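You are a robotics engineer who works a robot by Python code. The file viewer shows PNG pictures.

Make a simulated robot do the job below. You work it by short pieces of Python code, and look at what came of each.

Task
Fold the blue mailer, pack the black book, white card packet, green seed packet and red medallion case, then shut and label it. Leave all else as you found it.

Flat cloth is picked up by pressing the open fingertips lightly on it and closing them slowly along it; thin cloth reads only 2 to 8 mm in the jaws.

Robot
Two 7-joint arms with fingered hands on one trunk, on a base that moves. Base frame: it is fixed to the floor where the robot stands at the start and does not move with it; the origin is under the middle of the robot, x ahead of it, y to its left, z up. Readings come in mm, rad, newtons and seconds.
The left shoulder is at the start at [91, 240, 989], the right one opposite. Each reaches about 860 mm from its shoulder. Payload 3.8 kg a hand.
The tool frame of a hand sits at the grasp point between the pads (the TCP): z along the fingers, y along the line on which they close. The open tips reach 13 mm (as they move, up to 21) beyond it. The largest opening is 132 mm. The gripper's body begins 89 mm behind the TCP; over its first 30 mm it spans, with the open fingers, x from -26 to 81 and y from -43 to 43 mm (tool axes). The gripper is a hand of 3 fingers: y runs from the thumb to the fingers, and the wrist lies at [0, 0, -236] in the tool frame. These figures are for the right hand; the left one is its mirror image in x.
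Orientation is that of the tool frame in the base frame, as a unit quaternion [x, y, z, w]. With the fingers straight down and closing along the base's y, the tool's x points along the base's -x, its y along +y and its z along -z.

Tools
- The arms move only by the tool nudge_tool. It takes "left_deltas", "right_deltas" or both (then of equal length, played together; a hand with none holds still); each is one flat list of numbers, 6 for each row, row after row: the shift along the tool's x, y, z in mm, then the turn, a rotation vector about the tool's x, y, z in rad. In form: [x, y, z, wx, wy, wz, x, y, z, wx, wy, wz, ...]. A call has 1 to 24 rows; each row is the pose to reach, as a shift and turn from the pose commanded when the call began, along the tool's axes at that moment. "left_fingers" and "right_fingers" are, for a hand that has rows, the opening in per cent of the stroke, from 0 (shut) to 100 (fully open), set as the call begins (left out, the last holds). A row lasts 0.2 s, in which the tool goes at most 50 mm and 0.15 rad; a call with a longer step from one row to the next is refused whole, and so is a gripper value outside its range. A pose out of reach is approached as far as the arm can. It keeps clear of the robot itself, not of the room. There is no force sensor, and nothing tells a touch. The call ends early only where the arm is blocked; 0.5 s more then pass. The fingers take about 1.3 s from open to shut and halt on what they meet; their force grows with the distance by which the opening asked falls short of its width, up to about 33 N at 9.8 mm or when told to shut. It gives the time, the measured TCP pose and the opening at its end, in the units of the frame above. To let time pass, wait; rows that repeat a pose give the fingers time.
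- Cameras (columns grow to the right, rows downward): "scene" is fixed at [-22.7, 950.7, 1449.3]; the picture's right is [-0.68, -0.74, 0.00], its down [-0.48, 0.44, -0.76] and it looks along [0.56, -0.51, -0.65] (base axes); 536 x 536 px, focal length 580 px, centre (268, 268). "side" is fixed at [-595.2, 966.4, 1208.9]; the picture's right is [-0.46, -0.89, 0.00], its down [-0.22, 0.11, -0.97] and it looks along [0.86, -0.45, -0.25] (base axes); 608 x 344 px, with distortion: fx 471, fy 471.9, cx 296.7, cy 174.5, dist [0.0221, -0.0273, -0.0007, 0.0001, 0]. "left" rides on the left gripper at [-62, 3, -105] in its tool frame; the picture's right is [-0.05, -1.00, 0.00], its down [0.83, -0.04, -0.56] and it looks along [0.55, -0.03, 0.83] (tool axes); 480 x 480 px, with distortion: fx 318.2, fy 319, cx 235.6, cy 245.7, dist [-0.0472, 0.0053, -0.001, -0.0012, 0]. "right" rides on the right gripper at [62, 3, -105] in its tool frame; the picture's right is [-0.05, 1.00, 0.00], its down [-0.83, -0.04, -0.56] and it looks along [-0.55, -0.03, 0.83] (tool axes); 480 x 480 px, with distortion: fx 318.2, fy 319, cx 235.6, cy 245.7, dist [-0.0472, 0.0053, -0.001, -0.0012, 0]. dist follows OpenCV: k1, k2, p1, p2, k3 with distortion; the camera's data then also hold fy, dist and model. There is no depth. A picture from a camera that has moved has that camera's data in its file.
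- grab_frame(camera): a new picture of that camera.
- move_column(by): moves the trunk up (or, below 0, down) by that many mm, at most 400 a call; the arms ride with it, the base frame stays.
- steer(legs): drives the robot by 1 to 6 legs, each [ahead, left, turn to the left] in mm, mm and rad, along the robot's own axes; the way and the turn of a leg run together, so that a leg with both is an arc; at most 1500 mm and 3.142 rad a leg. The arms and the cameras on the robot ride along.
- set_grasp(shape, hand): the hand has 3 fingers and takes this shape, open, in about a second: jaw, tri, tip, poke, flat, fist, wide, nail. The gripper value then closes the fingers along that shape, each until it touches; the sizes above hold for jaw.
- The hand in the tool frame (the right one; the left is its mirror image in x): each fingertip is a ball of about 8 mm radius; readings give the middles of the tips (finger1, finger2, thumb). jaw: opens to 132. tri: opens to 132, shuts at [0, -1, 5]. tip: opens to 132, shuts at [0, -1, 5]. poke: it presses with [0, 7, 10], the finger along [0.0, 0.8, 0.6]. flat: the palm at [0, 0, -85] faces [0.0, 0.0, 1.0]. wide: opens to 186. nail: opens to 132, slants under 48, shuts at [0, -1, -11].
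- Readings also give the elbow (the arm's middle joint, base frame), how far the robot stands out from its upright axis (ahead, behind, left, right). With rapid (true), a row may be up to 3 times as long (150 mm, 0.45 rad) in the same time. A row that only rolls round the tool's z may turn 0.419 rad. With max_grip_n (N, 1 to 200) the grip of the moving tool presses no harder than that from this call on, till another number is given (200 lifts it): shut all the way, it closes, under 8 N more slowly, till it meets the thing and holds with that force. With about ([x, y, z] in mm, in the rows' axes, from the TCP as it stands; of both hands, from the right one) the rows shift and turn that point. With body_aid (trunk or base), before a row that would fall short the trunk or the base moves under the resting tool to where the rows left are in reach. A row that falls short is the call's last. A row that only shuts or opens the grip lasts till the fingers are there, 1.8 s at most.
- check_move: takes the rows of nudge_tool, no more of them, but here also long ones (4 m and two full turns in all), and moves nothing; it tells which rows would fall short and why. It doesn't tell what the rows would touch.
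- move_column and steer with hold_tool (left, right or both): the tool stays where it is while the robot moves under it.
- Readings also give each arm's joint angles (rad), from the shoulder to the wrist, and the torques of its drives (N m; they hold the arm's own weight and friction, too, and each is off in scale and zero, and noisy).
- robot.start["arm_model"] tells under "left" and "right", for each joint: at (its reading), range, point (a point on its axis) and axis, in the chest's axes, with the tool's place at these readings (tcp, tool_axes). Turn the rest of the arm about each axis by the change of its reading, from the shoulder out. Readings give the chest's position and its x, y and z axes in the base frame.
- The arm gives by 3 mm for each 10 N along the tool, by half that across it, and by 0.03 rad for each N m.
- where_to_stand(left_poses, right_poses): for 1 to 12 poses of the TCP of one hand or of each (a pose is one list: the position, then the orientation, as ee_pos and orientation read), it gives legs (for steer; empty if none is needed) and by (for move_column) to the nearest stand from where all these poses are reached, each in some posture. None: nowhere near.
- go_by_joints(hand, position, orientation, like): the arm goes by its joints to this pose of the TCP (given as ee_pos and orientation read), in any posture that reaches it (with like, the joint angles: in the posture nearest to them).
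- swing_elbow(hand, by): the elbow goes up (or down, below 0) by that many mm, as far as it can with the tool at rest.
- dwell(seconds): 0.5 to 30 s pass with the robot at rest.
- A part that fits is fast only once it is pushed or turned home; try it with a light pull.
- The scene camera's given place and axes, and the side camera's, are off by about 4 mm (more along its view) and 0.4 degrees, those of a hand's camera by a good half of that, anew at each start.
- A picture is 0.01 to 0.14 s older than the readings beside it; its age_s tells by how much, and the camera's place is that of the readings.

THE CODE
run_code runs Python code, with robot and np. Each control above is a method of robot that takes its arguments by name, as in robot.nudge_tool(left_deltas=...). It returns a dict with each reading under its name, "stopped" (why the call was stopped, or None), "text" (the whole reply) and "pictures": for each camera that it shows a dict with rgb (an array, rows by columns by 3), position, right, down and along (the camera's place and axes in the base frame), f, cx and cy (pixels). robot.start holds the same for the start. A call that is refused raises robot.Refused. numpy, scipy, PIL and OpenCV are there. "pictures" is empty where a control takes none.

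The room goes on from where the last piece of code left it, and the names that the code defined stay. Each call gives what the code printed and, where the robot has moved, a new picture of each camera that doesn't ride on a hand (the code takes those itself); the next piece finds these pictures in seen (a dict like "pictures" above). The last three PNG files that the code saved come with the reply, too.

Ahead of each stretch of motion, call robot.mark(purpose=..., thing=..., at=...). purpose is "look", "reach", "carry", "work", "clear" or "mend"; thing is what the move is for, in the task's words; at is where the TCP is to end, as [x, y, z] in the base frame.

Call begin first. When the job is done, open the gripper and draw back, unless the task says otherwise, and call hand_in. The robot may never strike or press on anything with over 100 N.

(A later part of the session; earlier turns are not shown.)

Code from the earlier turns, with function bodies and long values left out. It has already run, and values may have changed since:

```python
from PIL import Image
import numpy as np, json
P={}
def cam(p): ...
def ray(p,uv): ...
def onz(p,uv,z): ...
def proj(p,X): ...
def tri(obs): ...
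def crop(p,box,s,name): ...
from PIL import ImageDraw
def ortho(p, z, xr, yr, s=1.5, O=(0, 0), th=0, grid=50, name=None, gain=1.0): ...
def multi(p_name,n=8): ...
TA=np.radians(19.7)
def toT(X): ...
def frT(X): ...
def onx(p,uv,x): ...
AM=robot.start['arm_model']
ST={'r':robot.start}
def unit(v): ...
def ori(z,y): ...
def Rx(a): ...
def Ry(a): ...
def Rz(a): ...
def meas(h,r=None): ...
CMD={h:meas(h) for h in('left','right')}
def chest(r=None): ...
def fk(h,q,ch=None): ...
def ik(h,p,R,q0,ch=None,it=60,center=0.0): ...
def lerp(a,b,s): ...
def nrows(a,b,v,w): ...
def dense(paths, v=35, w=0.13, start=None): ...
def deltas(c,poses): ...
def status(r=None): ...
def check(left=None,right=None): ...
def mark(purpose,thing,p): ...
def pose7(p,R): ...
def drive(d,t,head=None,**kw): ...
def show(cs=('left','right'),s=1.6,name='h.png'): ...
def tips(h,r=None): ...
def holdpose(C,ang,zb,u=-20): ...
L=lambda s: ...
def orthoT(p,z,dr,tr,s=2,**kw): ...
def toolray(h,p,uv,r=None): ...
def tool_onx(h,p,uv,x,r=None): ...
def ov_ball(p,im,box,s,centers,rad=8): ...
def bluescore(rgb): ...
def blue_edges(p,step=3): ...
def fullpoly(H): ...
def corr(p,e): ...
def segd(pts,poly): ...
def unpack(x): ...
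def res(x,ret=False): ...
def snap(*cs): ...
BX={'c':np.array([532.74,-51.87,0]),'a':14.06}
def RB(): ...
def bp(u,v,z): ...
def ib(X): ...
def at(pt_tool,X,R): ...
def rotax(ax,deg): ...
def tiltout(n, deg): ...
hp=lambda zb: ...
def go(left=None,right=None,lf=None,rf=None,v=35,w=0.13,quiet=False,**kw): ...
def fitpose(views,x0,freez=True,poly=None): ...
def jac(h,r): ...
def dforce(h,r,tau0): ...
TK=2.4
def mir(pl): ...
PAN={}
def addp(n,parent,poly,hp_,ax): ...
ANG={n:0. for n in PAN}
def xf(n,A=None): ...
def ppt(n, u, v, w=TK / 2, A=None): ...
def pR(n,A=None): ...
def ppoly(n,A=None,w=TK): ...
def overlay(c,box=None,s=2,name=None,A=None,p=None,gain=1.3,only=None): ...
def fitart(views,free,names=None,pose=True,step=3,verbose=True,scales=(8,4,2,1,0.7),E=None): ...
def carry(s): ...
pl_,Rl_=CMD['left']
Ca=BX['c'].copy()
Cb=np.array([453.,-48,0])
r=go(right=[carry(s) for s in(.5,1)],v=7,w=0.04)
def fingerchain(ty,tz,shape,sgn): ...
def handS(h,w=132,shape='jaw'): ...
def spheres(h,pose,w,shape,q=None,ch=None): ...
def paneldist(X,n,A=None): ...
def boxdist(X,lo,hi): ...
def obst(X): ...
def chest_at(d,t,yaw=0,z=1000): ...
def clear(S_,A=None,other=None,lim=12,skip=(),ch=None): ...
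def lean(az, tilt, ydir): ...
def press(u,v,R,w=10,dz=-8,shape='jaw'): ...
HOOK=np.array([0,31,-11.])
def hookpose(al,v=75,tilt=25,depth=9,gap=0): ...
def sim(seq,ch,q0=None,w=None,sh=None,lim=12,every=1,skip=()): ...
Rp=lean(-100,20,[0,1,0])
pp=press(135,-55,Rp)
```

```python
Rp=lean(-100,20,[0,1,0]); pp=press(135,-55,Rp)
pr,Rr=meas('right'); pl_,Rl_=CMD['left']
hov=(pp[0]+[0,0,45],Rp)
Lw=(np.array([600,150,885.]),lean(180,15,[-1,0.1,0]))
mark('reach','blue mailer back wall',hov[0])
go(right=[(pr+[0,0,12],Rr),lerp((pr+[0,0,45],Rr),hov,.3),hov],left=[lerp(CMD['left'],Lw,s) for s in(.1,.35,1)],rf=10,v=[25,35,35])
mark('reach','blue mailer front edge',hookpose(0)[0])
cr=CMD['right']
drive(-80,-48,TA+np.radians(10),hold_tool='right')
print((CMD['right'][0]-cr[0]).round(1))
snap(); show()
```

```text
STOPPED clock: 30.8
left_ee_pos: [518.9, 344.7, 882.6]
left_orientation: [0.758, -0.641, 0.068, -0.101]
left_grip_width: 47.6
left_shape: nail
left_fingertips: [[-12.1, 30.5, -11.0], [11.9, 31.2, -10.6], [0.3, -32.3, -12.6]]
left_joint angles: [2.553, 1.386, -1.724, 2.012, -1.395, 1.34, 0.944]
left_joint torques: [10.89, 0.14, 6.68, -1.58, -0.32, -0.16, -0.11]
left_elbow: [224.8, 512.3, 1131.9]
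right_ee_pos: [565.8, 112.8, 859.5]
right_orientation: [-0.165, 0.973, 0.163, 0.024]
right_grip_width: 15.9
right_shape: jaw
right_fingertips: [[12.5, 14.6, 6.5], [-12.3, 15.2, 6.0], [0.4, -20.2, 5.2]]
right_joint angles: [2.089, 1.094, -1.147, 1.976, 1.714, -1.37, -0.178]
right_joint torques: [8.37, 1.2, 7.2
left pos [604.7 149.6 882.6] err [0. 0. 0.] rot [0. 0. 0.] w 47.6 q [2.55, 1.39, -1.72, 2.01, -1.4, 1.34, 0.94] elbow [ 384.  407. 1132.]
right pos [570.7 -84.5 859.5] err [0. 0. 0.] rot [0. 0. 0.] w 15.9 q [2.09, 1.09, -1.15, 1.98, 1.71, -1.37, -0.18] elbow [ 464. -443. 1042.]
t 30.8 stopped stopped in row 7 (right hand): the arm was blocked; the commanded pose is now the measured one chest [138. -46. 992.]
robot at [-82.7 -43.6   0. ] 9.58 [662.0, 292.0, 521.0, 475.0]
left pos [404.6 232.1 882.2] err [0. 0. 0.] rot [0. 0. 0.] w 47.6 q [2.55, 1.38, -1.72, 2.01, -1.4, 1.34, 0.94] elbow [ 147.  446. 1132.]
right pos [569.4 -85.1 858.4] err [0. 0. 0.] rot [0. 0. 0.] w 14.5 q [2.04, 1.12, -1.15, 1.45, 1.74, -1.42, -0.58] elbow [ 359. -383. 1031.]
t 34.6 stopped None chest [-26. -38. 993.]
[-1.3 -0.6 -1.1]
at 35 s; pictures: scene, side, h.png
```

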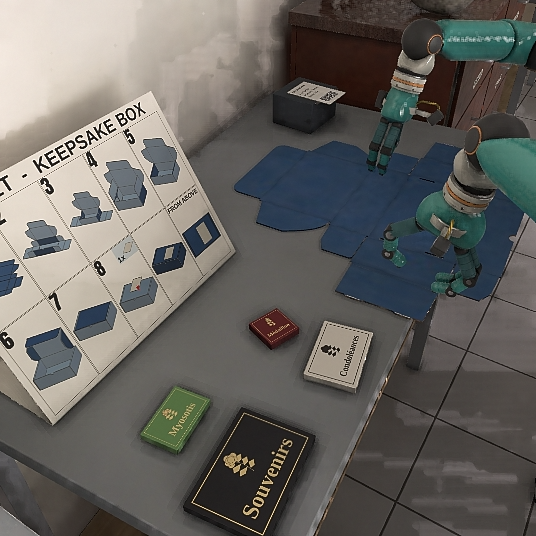

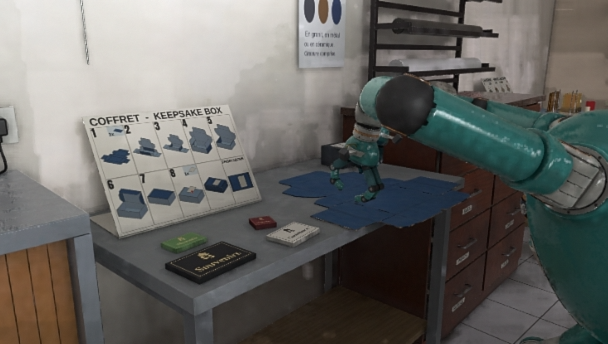

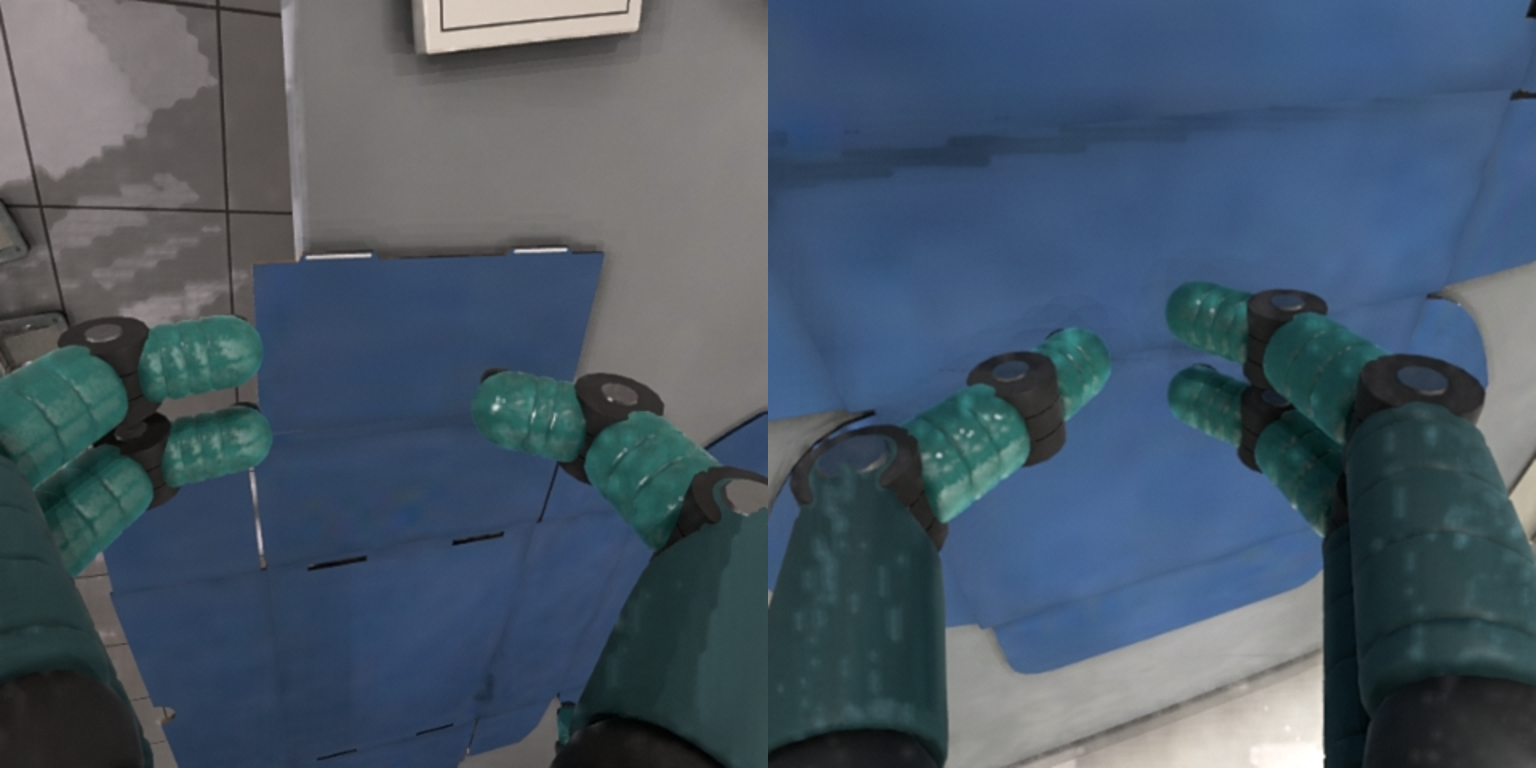

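```python
pr_=P['right']
print('fDIP',tool_onx('right',pr_,[((1287-768)/1.6,301/1.6)],22).round(1),'fPIP',tool_onx('right',pr_,[((1422-768)/1.6,380/1.6)],23).round(1),'tDIP',tool_onx('right',pr_,[((1010-768)/1.6,371/1.6)],10.5).round(1),'tPIP',tool_onx('right',pr_,[((855-768)/1.6,455/1.6)],11.5).round(1),ST['r']['right_fingertips'])
fitart([P['left'],P['scene'],P['right'],P['side']],['front'],scales=(6,4,2,1))
print(toT(onz(P['left'],[(185,20),(188,150),(193,20),(192,150)],800)).round(1))
print(ib(tips('left')).round(1), ST['r']['left_fingertips'])
overlay('left',s=2,name='a.png'); overlay('scene',(220,100,536,340),4,'b.png')
crop(P['scene'],(270,0,536,140),4,'c.png')
```

```text
fDIP [[ 22.   26.4 -23.2]] fPIP [[ 23.   36.8 -50.7]] tDIP [[ 10.5 -23.4 -23. ]] tPIP [[ 11.5 -41.1 -46.9]] [[11.5, 13.8, 4.8], [-12.0, 14.0, 5.0], [0.2, -15.9, 3.8]]
box [452.3 -46.4] -0.43 {'front': 3.7} med 0.89
[[400.1 307.5 800. ]
 [398.8 244.8 800. ]
 [404.  307.7 800. ]
 [401.1 244.7 800. ]]
[[-82.  290.4  85.8]
 [-82.7 266.4  84.6]
 [-21.5 277.2 102.2]] [[-12.1, 30.5, -11.0], [11.9, 31.2, -10.6], [0.3, -32.3, -12.6]]
at 35 s; pictures: a.png, b.png, c.png
```

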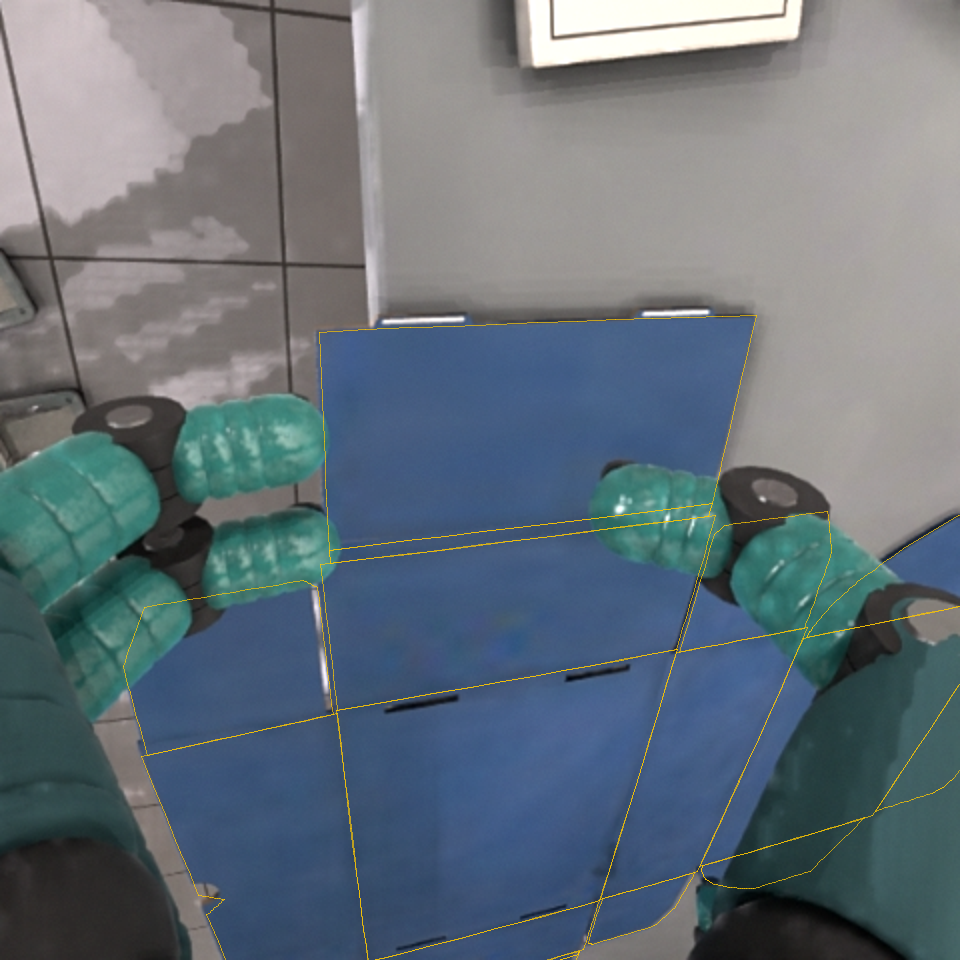

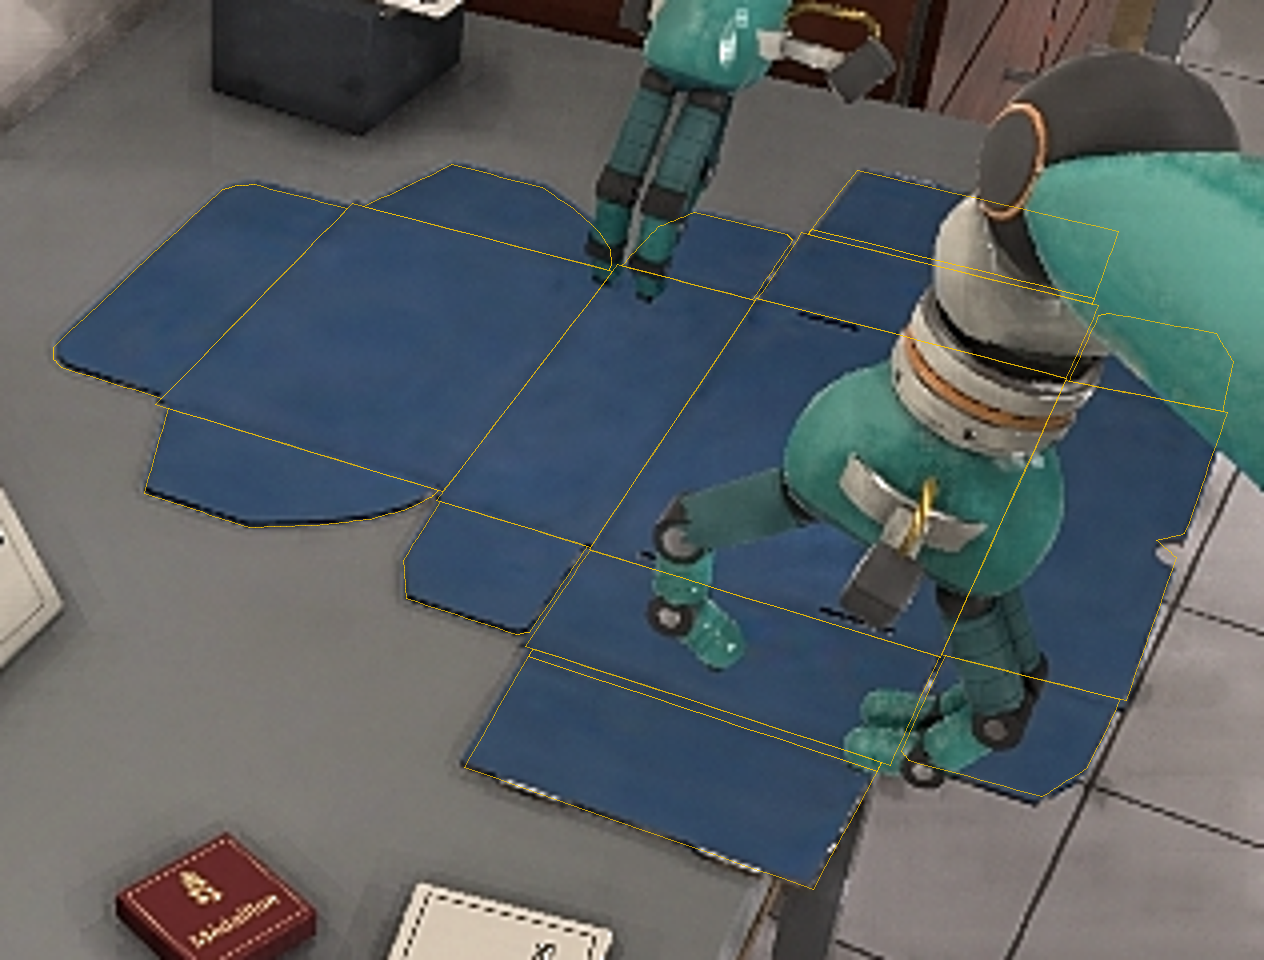

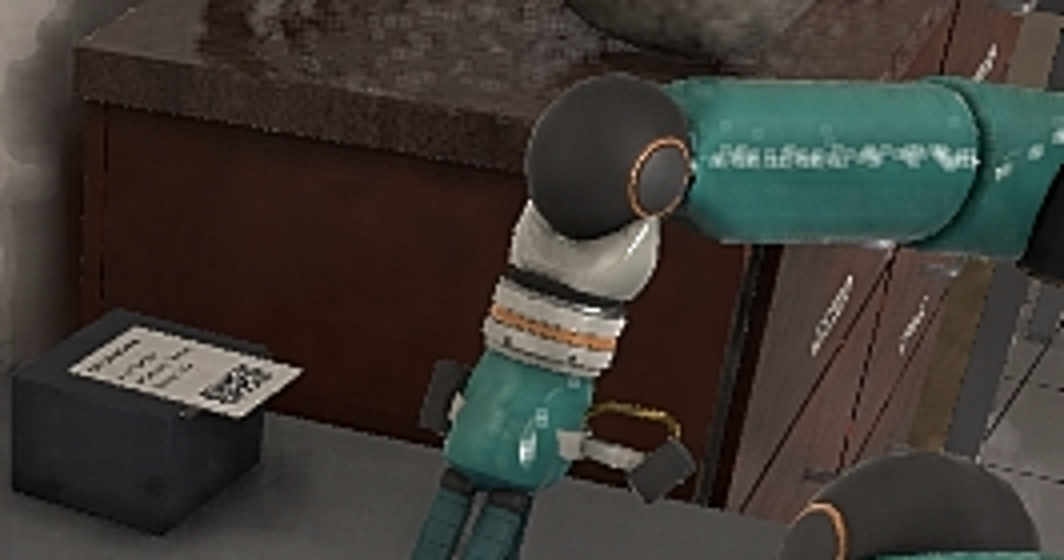

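```python
ANG['front']=0
for c in ('scene','left','right','side'):
    BX['c']=np.array([452.5,-47,0]);BX['a']=-0.6; print(c,end=' '); fitart([P[c]],[],scales=(4,2,1))
BX['c']=np.array([452.5,-47,0]);BX['a']=-0.6
def fingerchain(ty,tz,shape,sgn):
    b=np.array([33.,-91]); t=np.array([abs(ty),tz])
    sl=np.radians(np.interp(abs(ty),[33,74],[55,0]) if shape=='nail' else np.interp(abs(ty),[8,74],[27,0])); d=t+(22.5 if shape=='nail' else 24)*np.array([np.sin(sl),-np.cos(sl)])
    l1,l2=50.,32.; v=d-b; D_=min(np.linalg.norm(v),l1+l2-.01); a=(l1*l1-l2*l2+D_*D_)/(2*D_); hh=np.sqrt(max(l1*l1-a*a,0)); e=v/np.linalg.norm(v); pp=b+a*e+hh*np.array([e[1],-e[0]])
    return np.array([b,pp,d,t])*[sgn,1]
print(fingerchain(14,4.7,'jaw',1).round(),fingerchain(32,-11,'nail',1).round())
ANG['tip']=0.
def xf(n,A=None):
    A=A or ANG; d=PAN[n]
    if d['parent'] is None:
        Ri=rotax([0,1,0],A.get('tip',0)); h0=np.array([80,0,1.2]); return Ri,h0-Ri@h0
    R,t=xf(d['parent'],A); Ri=rotax(d['ax'],A[n]); return R@Ri,t+R@(d['hp']-Ri@d['hp'])
def AA(**k): a=dict(ANG); a.update(k); return a
WS=dict(w={'left':47,'right':13},sh={'left':'nail','right':'jaw'})
pp=press(135,-55,Rp)
h0=hookpose(0,depth=-16,gap=-45); h1=hookpose(0,depth=-16,gap=3); h2=hookpose(0,depth=9,gap=3)
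seq=[(CMD['left'],CMD['right'],None),(h0,pp,None),(h1,pp,None),(h2,pp,None)]+[(hookpose(a),pp,AA(tip=a,back=a)) for a in(20,40,55,65,70)]
sim(seq,chest(),lim=25,**WS);
```

```text
scene box [452.3 -48. ] -0.83 {} med 0.21
left box [449.6 -46.3] -0.83 {} med 0.5
right box [453.6 -47.8] -0.93 {} med 0.85
side box [453. -49.] -0.84 {} med 0.16
[[ 33. -91.]
 [ 44. -42.]
 [ 24. -17.]
 [ 14.   5.]] [[ 33. -91.]
 [ 65. -52.]
 [ 50. -24.]
 [ 32. -11.]]
0 l ok j1 0.42 q4 2.01 elb [ 146.  447. 1132.] []
0 r ok j6 0.59 q4 1.45 elb [ 357. -383. 1031.] []
1 l ok j4 0.15 q4 2.36 elb [ 244.  310. 1157.] []
1 r ok j6 0.64 q4 1.35 elb [ 360. -381. 1004.] ['t2-back -8', 'f2-lid 6', 't2-table -7']
2 l ok j4 0.14 q4 2.37 elb [ 259.  295. 1139.] ['t2-front 4']
2 r ok j6 0.64 q4 1.35 elb [ 360. -381. 1004.] ['t2-back -8', 'f2-lid 6', 't2-table -7']
3 l ok j4 0.22 q4 2.30 elb [ 259.  299. 1136.] ['t2-base 8', 'f2-front 1', 'f2-fearR -1']
3 r ok j6 0.64 q4 1.35 elb [ 360. -381. 1004.] ['t2-back -8', 'f2-lid 6', 't2-table -7']
4 l ok j4 0.29 q4 2.23 elb [ 234.  318. 1167.] ['f2-front 1', 'f2-fearR 2']
4 r ok j6 0.64 q4 1.35 elb [ 360. -381. 1004.] ['t2-back -8', 'f2-lid 6', 'upper-innerR -35', 't2-table -7']
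5 l ok j1 0.29 q4 2.02 elb [ 224.  321. 1181.] ['f2-front 1', 'f2-fearR 5']
5 r ok j6 0.64 q4 1.35 elb [ 360. -381. 1004.] ['t2-back -8', 'f2-lid 6', 't2-table -7']
6 l ok j1 0.28 q4 1.80 elb [ 226.  310. 1185.] ['f2-front 1', 'fore-innerL -34', 'f2-fearR 9']
6 r ok j6 0.64 q4 1.35 elb [ 360. -381. 1004.] ['t2-back -8', 'f2-lid 6', 't2-table -7']
7 l ok j1 0.27 q4 1.63 elb [ 231.  296. 1186.] ['f2-front 1', 'cam-fearL 12', 'fore-innerL -1', 'f2-fearR 11']
7 r ok j6 0.64 q4 1.35 elb [ 360. -381. 1004.] ['cam-base 10', 't2-back -8', 'f2-lid 6', 'fore-fearR 2', 't2-table -7']
8 l ok j1 0.27 q4 1.54 elb [ 235.  287. 1185.] ['f2-front 1', 'cam-fearL 1', 'f2-fearR 15']
8 r ok j6 0.64 q4 1.35 elb [ 360. -381. 1004.] ['cam-base -0', 't2-back -8', 'f2-lid 6', 'fore-fearR -8', 'cam-sideR 25', 't2-table -7']
at 35 s; pictures: none, as the robot has not moved
```

```python
def inpoly(pts,pl):
    a=pl;b=np.roll(pl,-1,0); x=pts[:,0:1];y=pts[:,1:2]
    c=((a[:,1]>y)!=(b[:,1]>y))&(x<(b[:,0]-a[:,0])*(y-a[:,1])/(b[:,1]-a[:,1]+1e-12)+a[:,0]); return c.sum(1)%2==1
def paneldist(X,n,A=None):
    R,t=xf(n,A); Y=(ib(X)-t)@R; pl=PAN[n]['poly']; a=pl; ab=np.roll(pl,-1,0)-a; ap=Y[:,None,:2]-a[None]
    s=np.clip((ap*ab).sum(-1)/((ab*ab).sum(-1)+1e-9),0,1); dd=np.linalg.norm(ap-s[...,None]*ab,axis=-1).min(1)
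    return np.hypot(np.where(inpoly(Y[:,:2],pl),0,dd),np.maximum(np.abs(Y[:,2]-TK/2)-TK/2,0))
BX['c']=np.array([452.,-47.5,0]);BX['a']=-0.83
pp=press(138,-55,Rp,w=13)
h0=hookpose(0,depth=-16,gap=-40); h1=hookpose(0,depth=-14,gap=2); h2=hookpose(0,depth=9,gap=2)
seq=[(CMD['left'],CMD['right'],None),(h0,pp,None),(h1,pp,None),(h2,pp,None)]+[(hookpose(a),pp,AA(tip=a,back=a)) for a in(20,40,60)]
sim(seq,chest(),lim=25,**WS);
R_=[(pp[0]+[0,0,20],Rp),(pp[0]+[0,0,7],Rp),pp]
r=check(left=[h0,h1,h2],right=R_)
if 'every row is in reach' in r['text']:
    mark('reach','blue mailer front edge',h2[0])
    go(left=[h0,h1,h2],right=R_,v=[40,18,10])
    print(ib(tips('left')).round(1),ib(tips('right')).round(1))
    snap(); show(); overlay('left',(60,100,420,400),3,'a.png')
```

```text
0 l ok j1 0.42 q4 2.01 elb [ 146.  447. 1132.] []
0 r ok j6 0.59 q4 1.45 elb [ 357. -383. 1031.] []
1 l ok j4 0.15 q4 2.36 elb [ 245.  309. 1155.] ['f2-front 25']
1 r ok j6 0.64 q4 1.34 elb [ 361. -379. 1004.] ['t2-back -8', 'f2-lid 4', 't2-table -6']
2 l ok j4 0.14 q4 2.37 elb [ 259.  296. 1138.] ['t2-front 5']
2 r ok j6 0.64 q4 1.34 elb [ 361. -379. 1004.] ['t2-back -8', 'f2-lid 4', 't2-table -6']
3 l ok j4 0.21 q4 2.30 elb [ 259.  300. 1136.] ['t2-base 9', 'f2-front 0']
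3 r ok j6 0.64 q4 1.34 elb [ 361. -379. 1004.] ['t2-back -8', 'f2-lid 4', 't2-table -6']
4 l ok j4 0.29 q4 2.23 elb [ 234.  318. 1167.] ['f2-front 1']
4 r ok j6 0.64 q4 1.34 elb [ 361. -379. 1004.] ['t2-back -8', 'f2-lid 4', 't2-table -6']
5 l ok j1 0.29 q4 2.02 elb [ 224.  322. 1180.] ['f2-front 1']
5 r ok j6 0.64 q4 1.34 elb [ 361. -379. 1004.] ['t2-back -8', 'f2-lid 4', 't2-table -6']
6 l ok j1 0.28 q4 1.72 elb [ 228.  304. 1185.] ['f2-front 1']
6 r ok j6 0.64 q4 1.34 elb [ 361. -379. 1004.] ['cam-base 22', 't2-back -8', 'f2-lid 4', 'fore-fearR 18', 't2-table -6']
every row is in reach
left fingertips at the last pose, as now bent (base frame): [[273.0, 142.0, 790.0], [281.0, 119.0, 790.0], [331.0, 149.0, 817.0]]
right fingertips at the last pose, as now bent (base frame): [[571.0, 122.0, 810.0], [593.0, 129.0, 812.0], [592.0, 99.0, 802.0]]
left pos [336.6  29.4 794.9] err [-1.9  0.3  2.3] rot [ 0.1 -0.2  0.2] w 47.6 q [2.52, 0.81, -1.74, 2.3, -1.84, 1.25, 1.92] elbow [ 260.  301. 1128.]
right pos [590.9 -92.6 820.9] err [ 2.1 -0.7  9.2] rot [ 0.2 -0.2 -0. ] w 13.5 q [1.96, 1.08, -1.14, 1.33, 1.75, -1.38, -0.71] elbow [ 363. -379. 1010.]
t 38.1 stopped None chest [-27. -37. 993.]
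[[-148.8   87.3   -8.1]
 [-149.2   63.3   -8.8]
 [ -92.6   75.    20. ]] [[128.  -28.5  20.3]
 [151.4 -28.2  21.8]
 [140.2 -56.   13.6]]
at 38 s; pictures: scene, side, h.png, a.png
```

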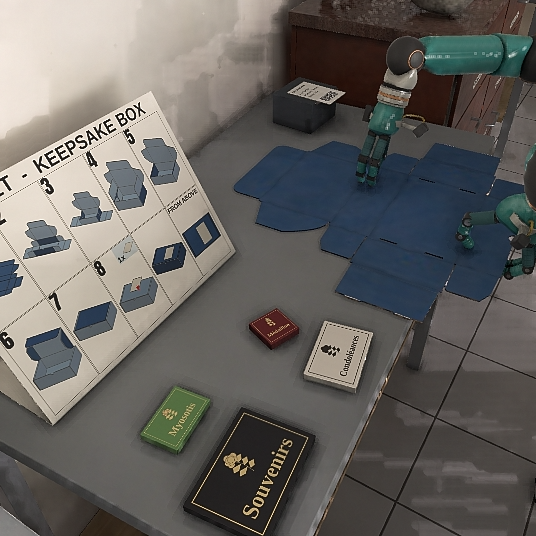

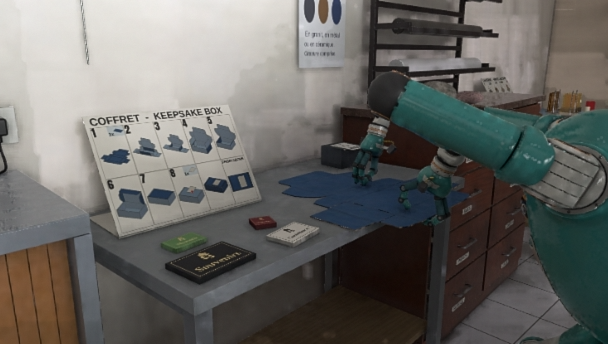

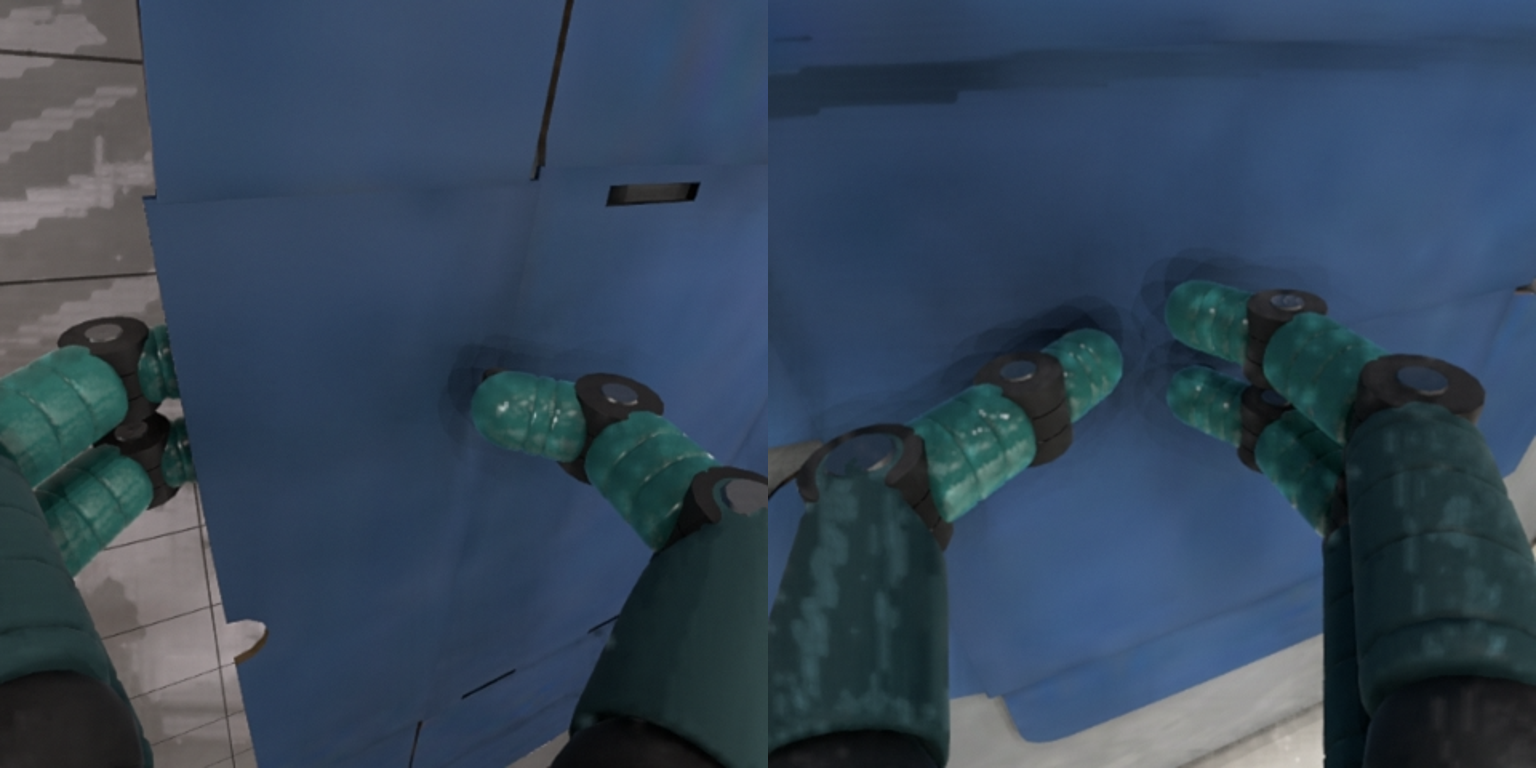

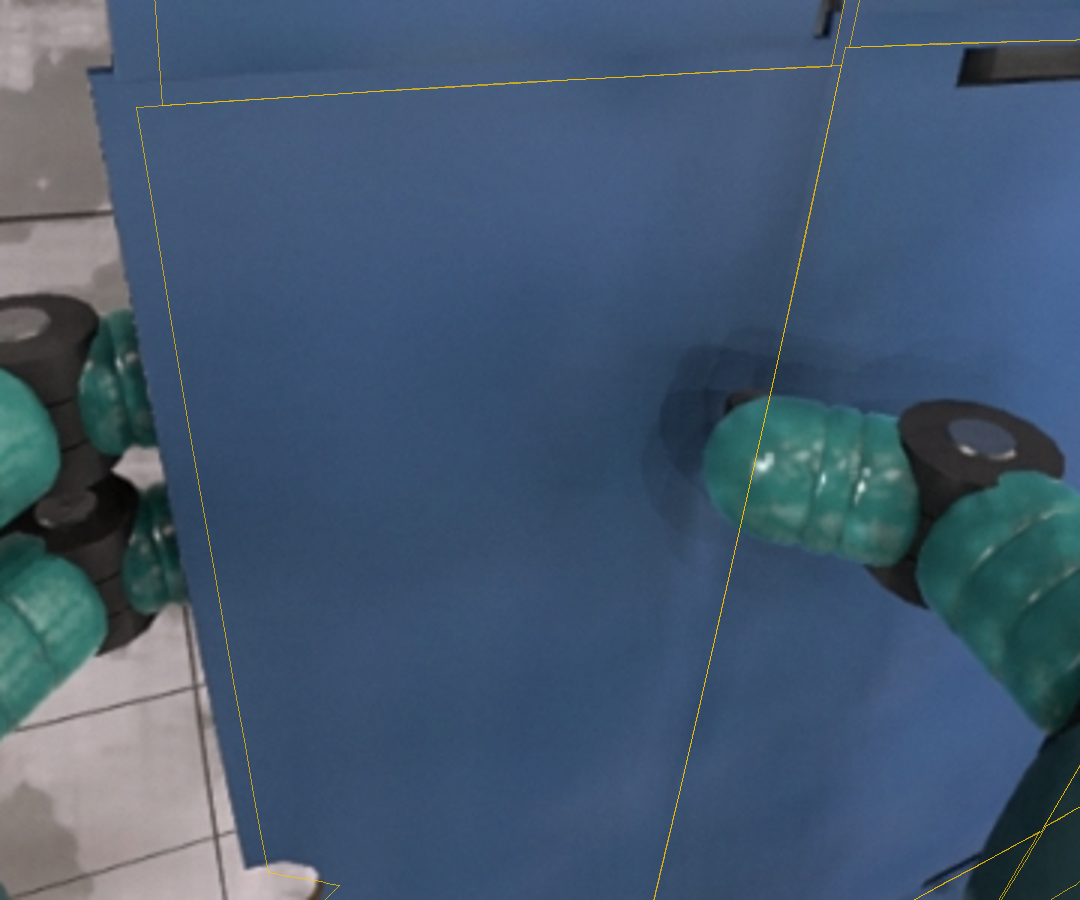

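```python
w=[hookpose(a,depth=10+a/15) for a in (3,8,14,20,26,32,38,44,50,55,60)]
mark('work','blue mailer back crease',w[-1][0])
go(left=w,v=28)
snap(); ANG['tip']=55;ANG['back']=55;ANG['front']=4
show(); overlay('scene',(220,40,536,340),4,'b.png'); overlay('side',(260,70,480,250),5,'a.png')
```

```text
left pos [445.   25.9 990.7] err [-1.3 -1.7 -1.3] rot [ 0.  -0.3  0.1] w 47.5 q [2.68, 0.86, -1.5, 1.73, -1.41, 1.45, 1.27] elbow [ 231.  304. 1185.]
right pos [591.  -91.8 822.8] err [ 2.3  0.1 11.1] rot [ 0.3 -0.4 -0. ] w 13.4 q [1.96, 1.08, -1.14, 1.33, 1.75, -1.38, -0.71] elbow [ 363. -379. 1010.]
t 41.6 stopped None chest [-27. -37. 993.]
at 42 s; pictures: scene, side, h.png, b.png, a.png
```

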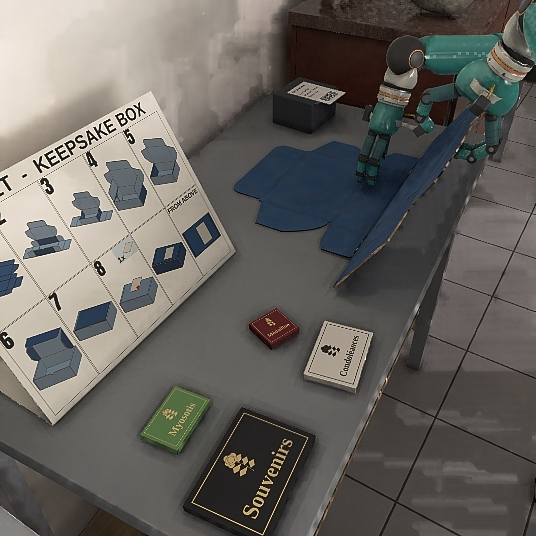

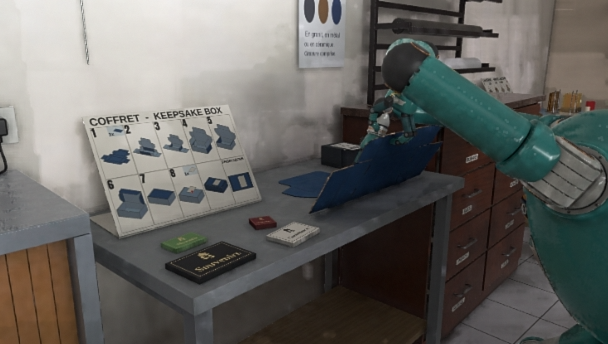

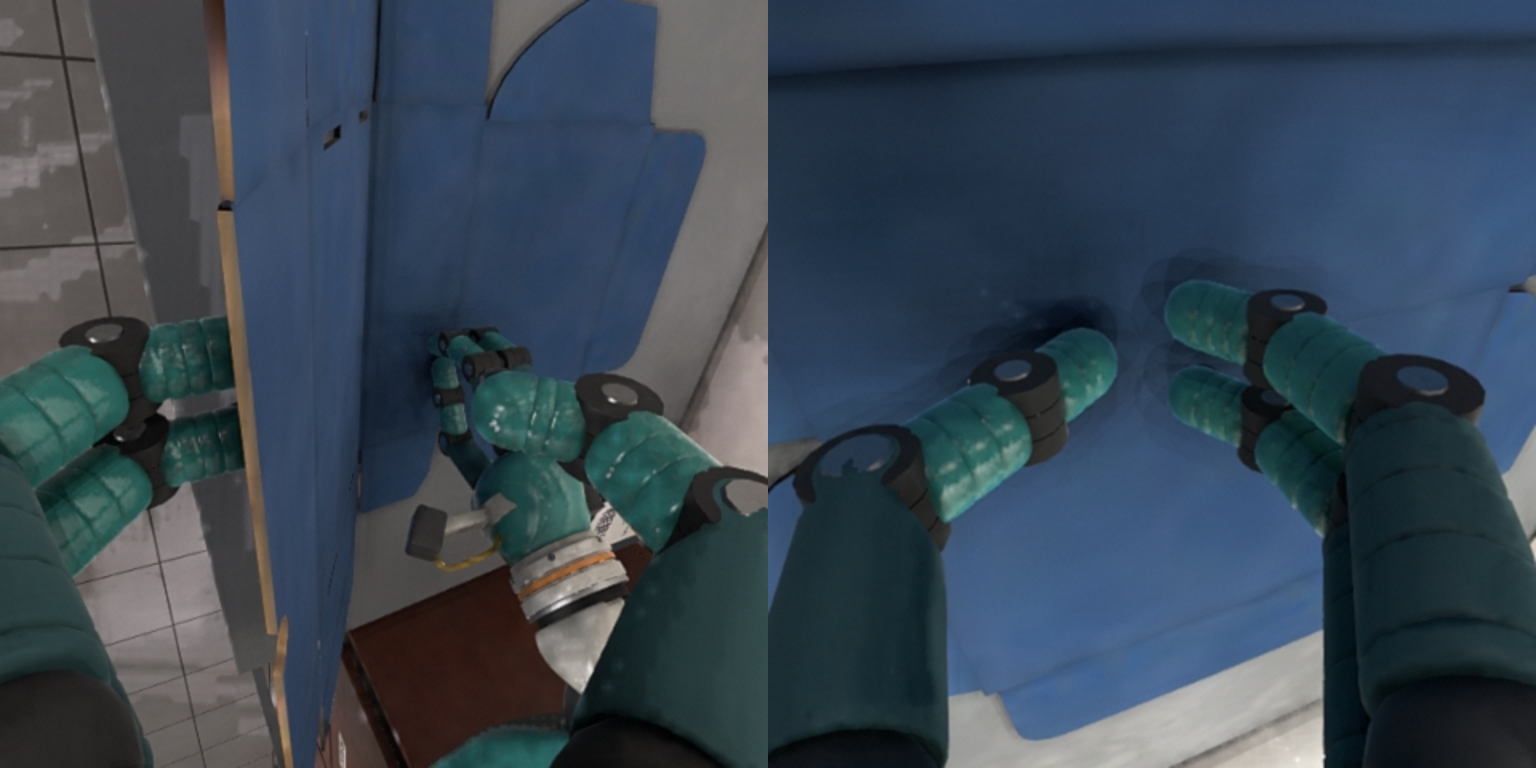

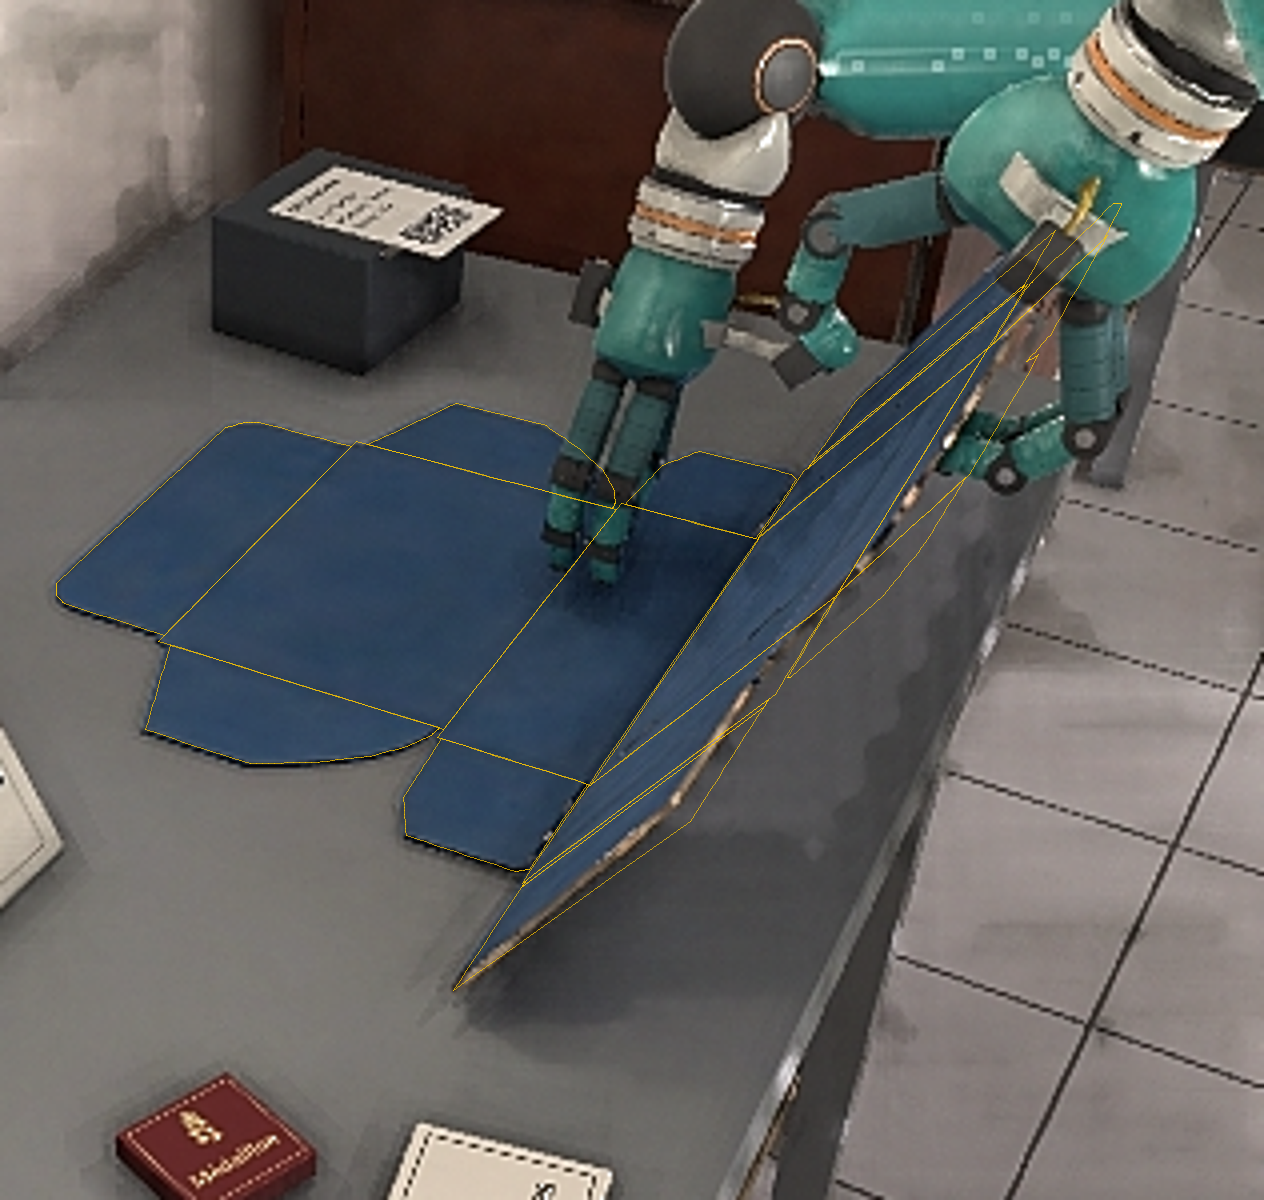

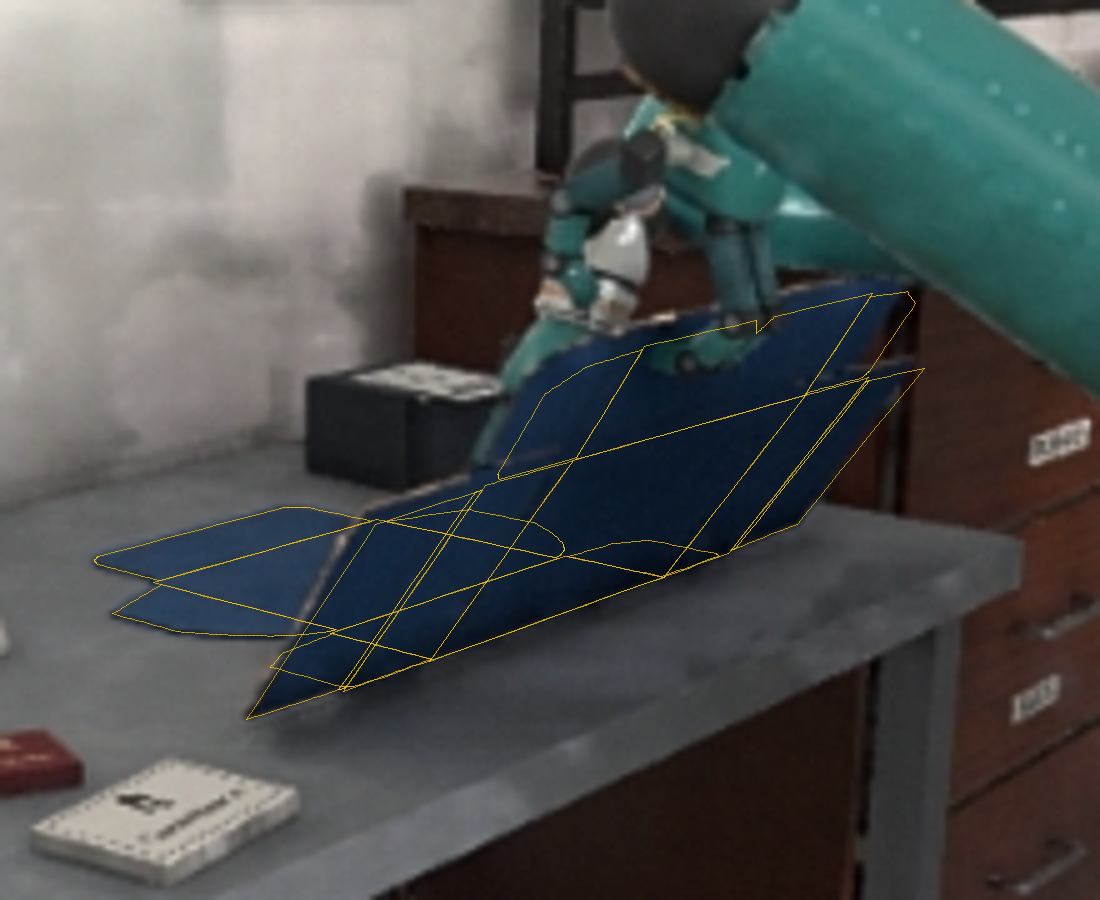

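```python
def scan(c,f,vals,box,s=3,name='a.png',only=None):
    ims=[overlay(c,box,s,A=f(v),only=only) for v in vals]; o=Image.new('RGB',(sum(i.width for i in ims),ims[0].height))
    for k,i in enumerate(ims): ImageDraw.Draw(i).text((5,5),str(vals[k]),fill=(255,255,255)); o.paste(i,(k*ims[0].width,0))
    o.save(name)
def ang_from(c,uv,n,u,v,f,rng,w=TK/2):
    e=[np.linalg.norm(proj(P[c],frT(ppt(n,u,v,w,f(a))))[0]-uv) for a in rng]; k=int(np.argmin(e)); return rng[k],round(e[k],1)
print(ang_from('scene',(220+675/4-.5,40+803/4-.5),'innerL',-72.7,283.2,lambda a:AA(tip=a,back=a),np.arange(30,70,.25)))
ANG['tip']=ANG['back']=59
print(ang_from('left',(225/1.6,211/1.6),'front',-156.3,120.5,lambda a:AA(front=a),np.arange(-10,20,.25)))
w=[hookpose(a,depth=14) for a in (54,48,42,38)]
mark('work','blue mailer back crease',w[-1][0])
go(left=w,v=28)
snap(); ANG['tip']=45;ANG['back']=45;ANG['front']=0
show(); overlay('scene',(220,40,536,340),4,'b.png')
```

```text
(np.float64(58.75), np.float64(0.8))
(np.float64(1.5), np.float64(3.3))
left pos [380.8  27.6 933.4] err [-3.9 -0.8 -0.1] rot [-0.2 -0.2  0.2] w 48.0 q [2.66, 0.91, -1.52, 2.05, -1.48, 1.39, 1.53] elbow [ 227.  320. 1177.]
right pos [590.9 -91.8 822.4] err [ 2.2  0.1 10.7] rot [ 0.3 -0.4 -0. ] w 13.4 q [1.96, 1.08, -1.14, 1.33, 1.75, -1.38, -0.71] elbow [ 363. -379. 1010.]
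t 42.8 stopped None chest [-27. -37. 993.]
at 43 s; pictures: scene, side, h.png, b.png
```

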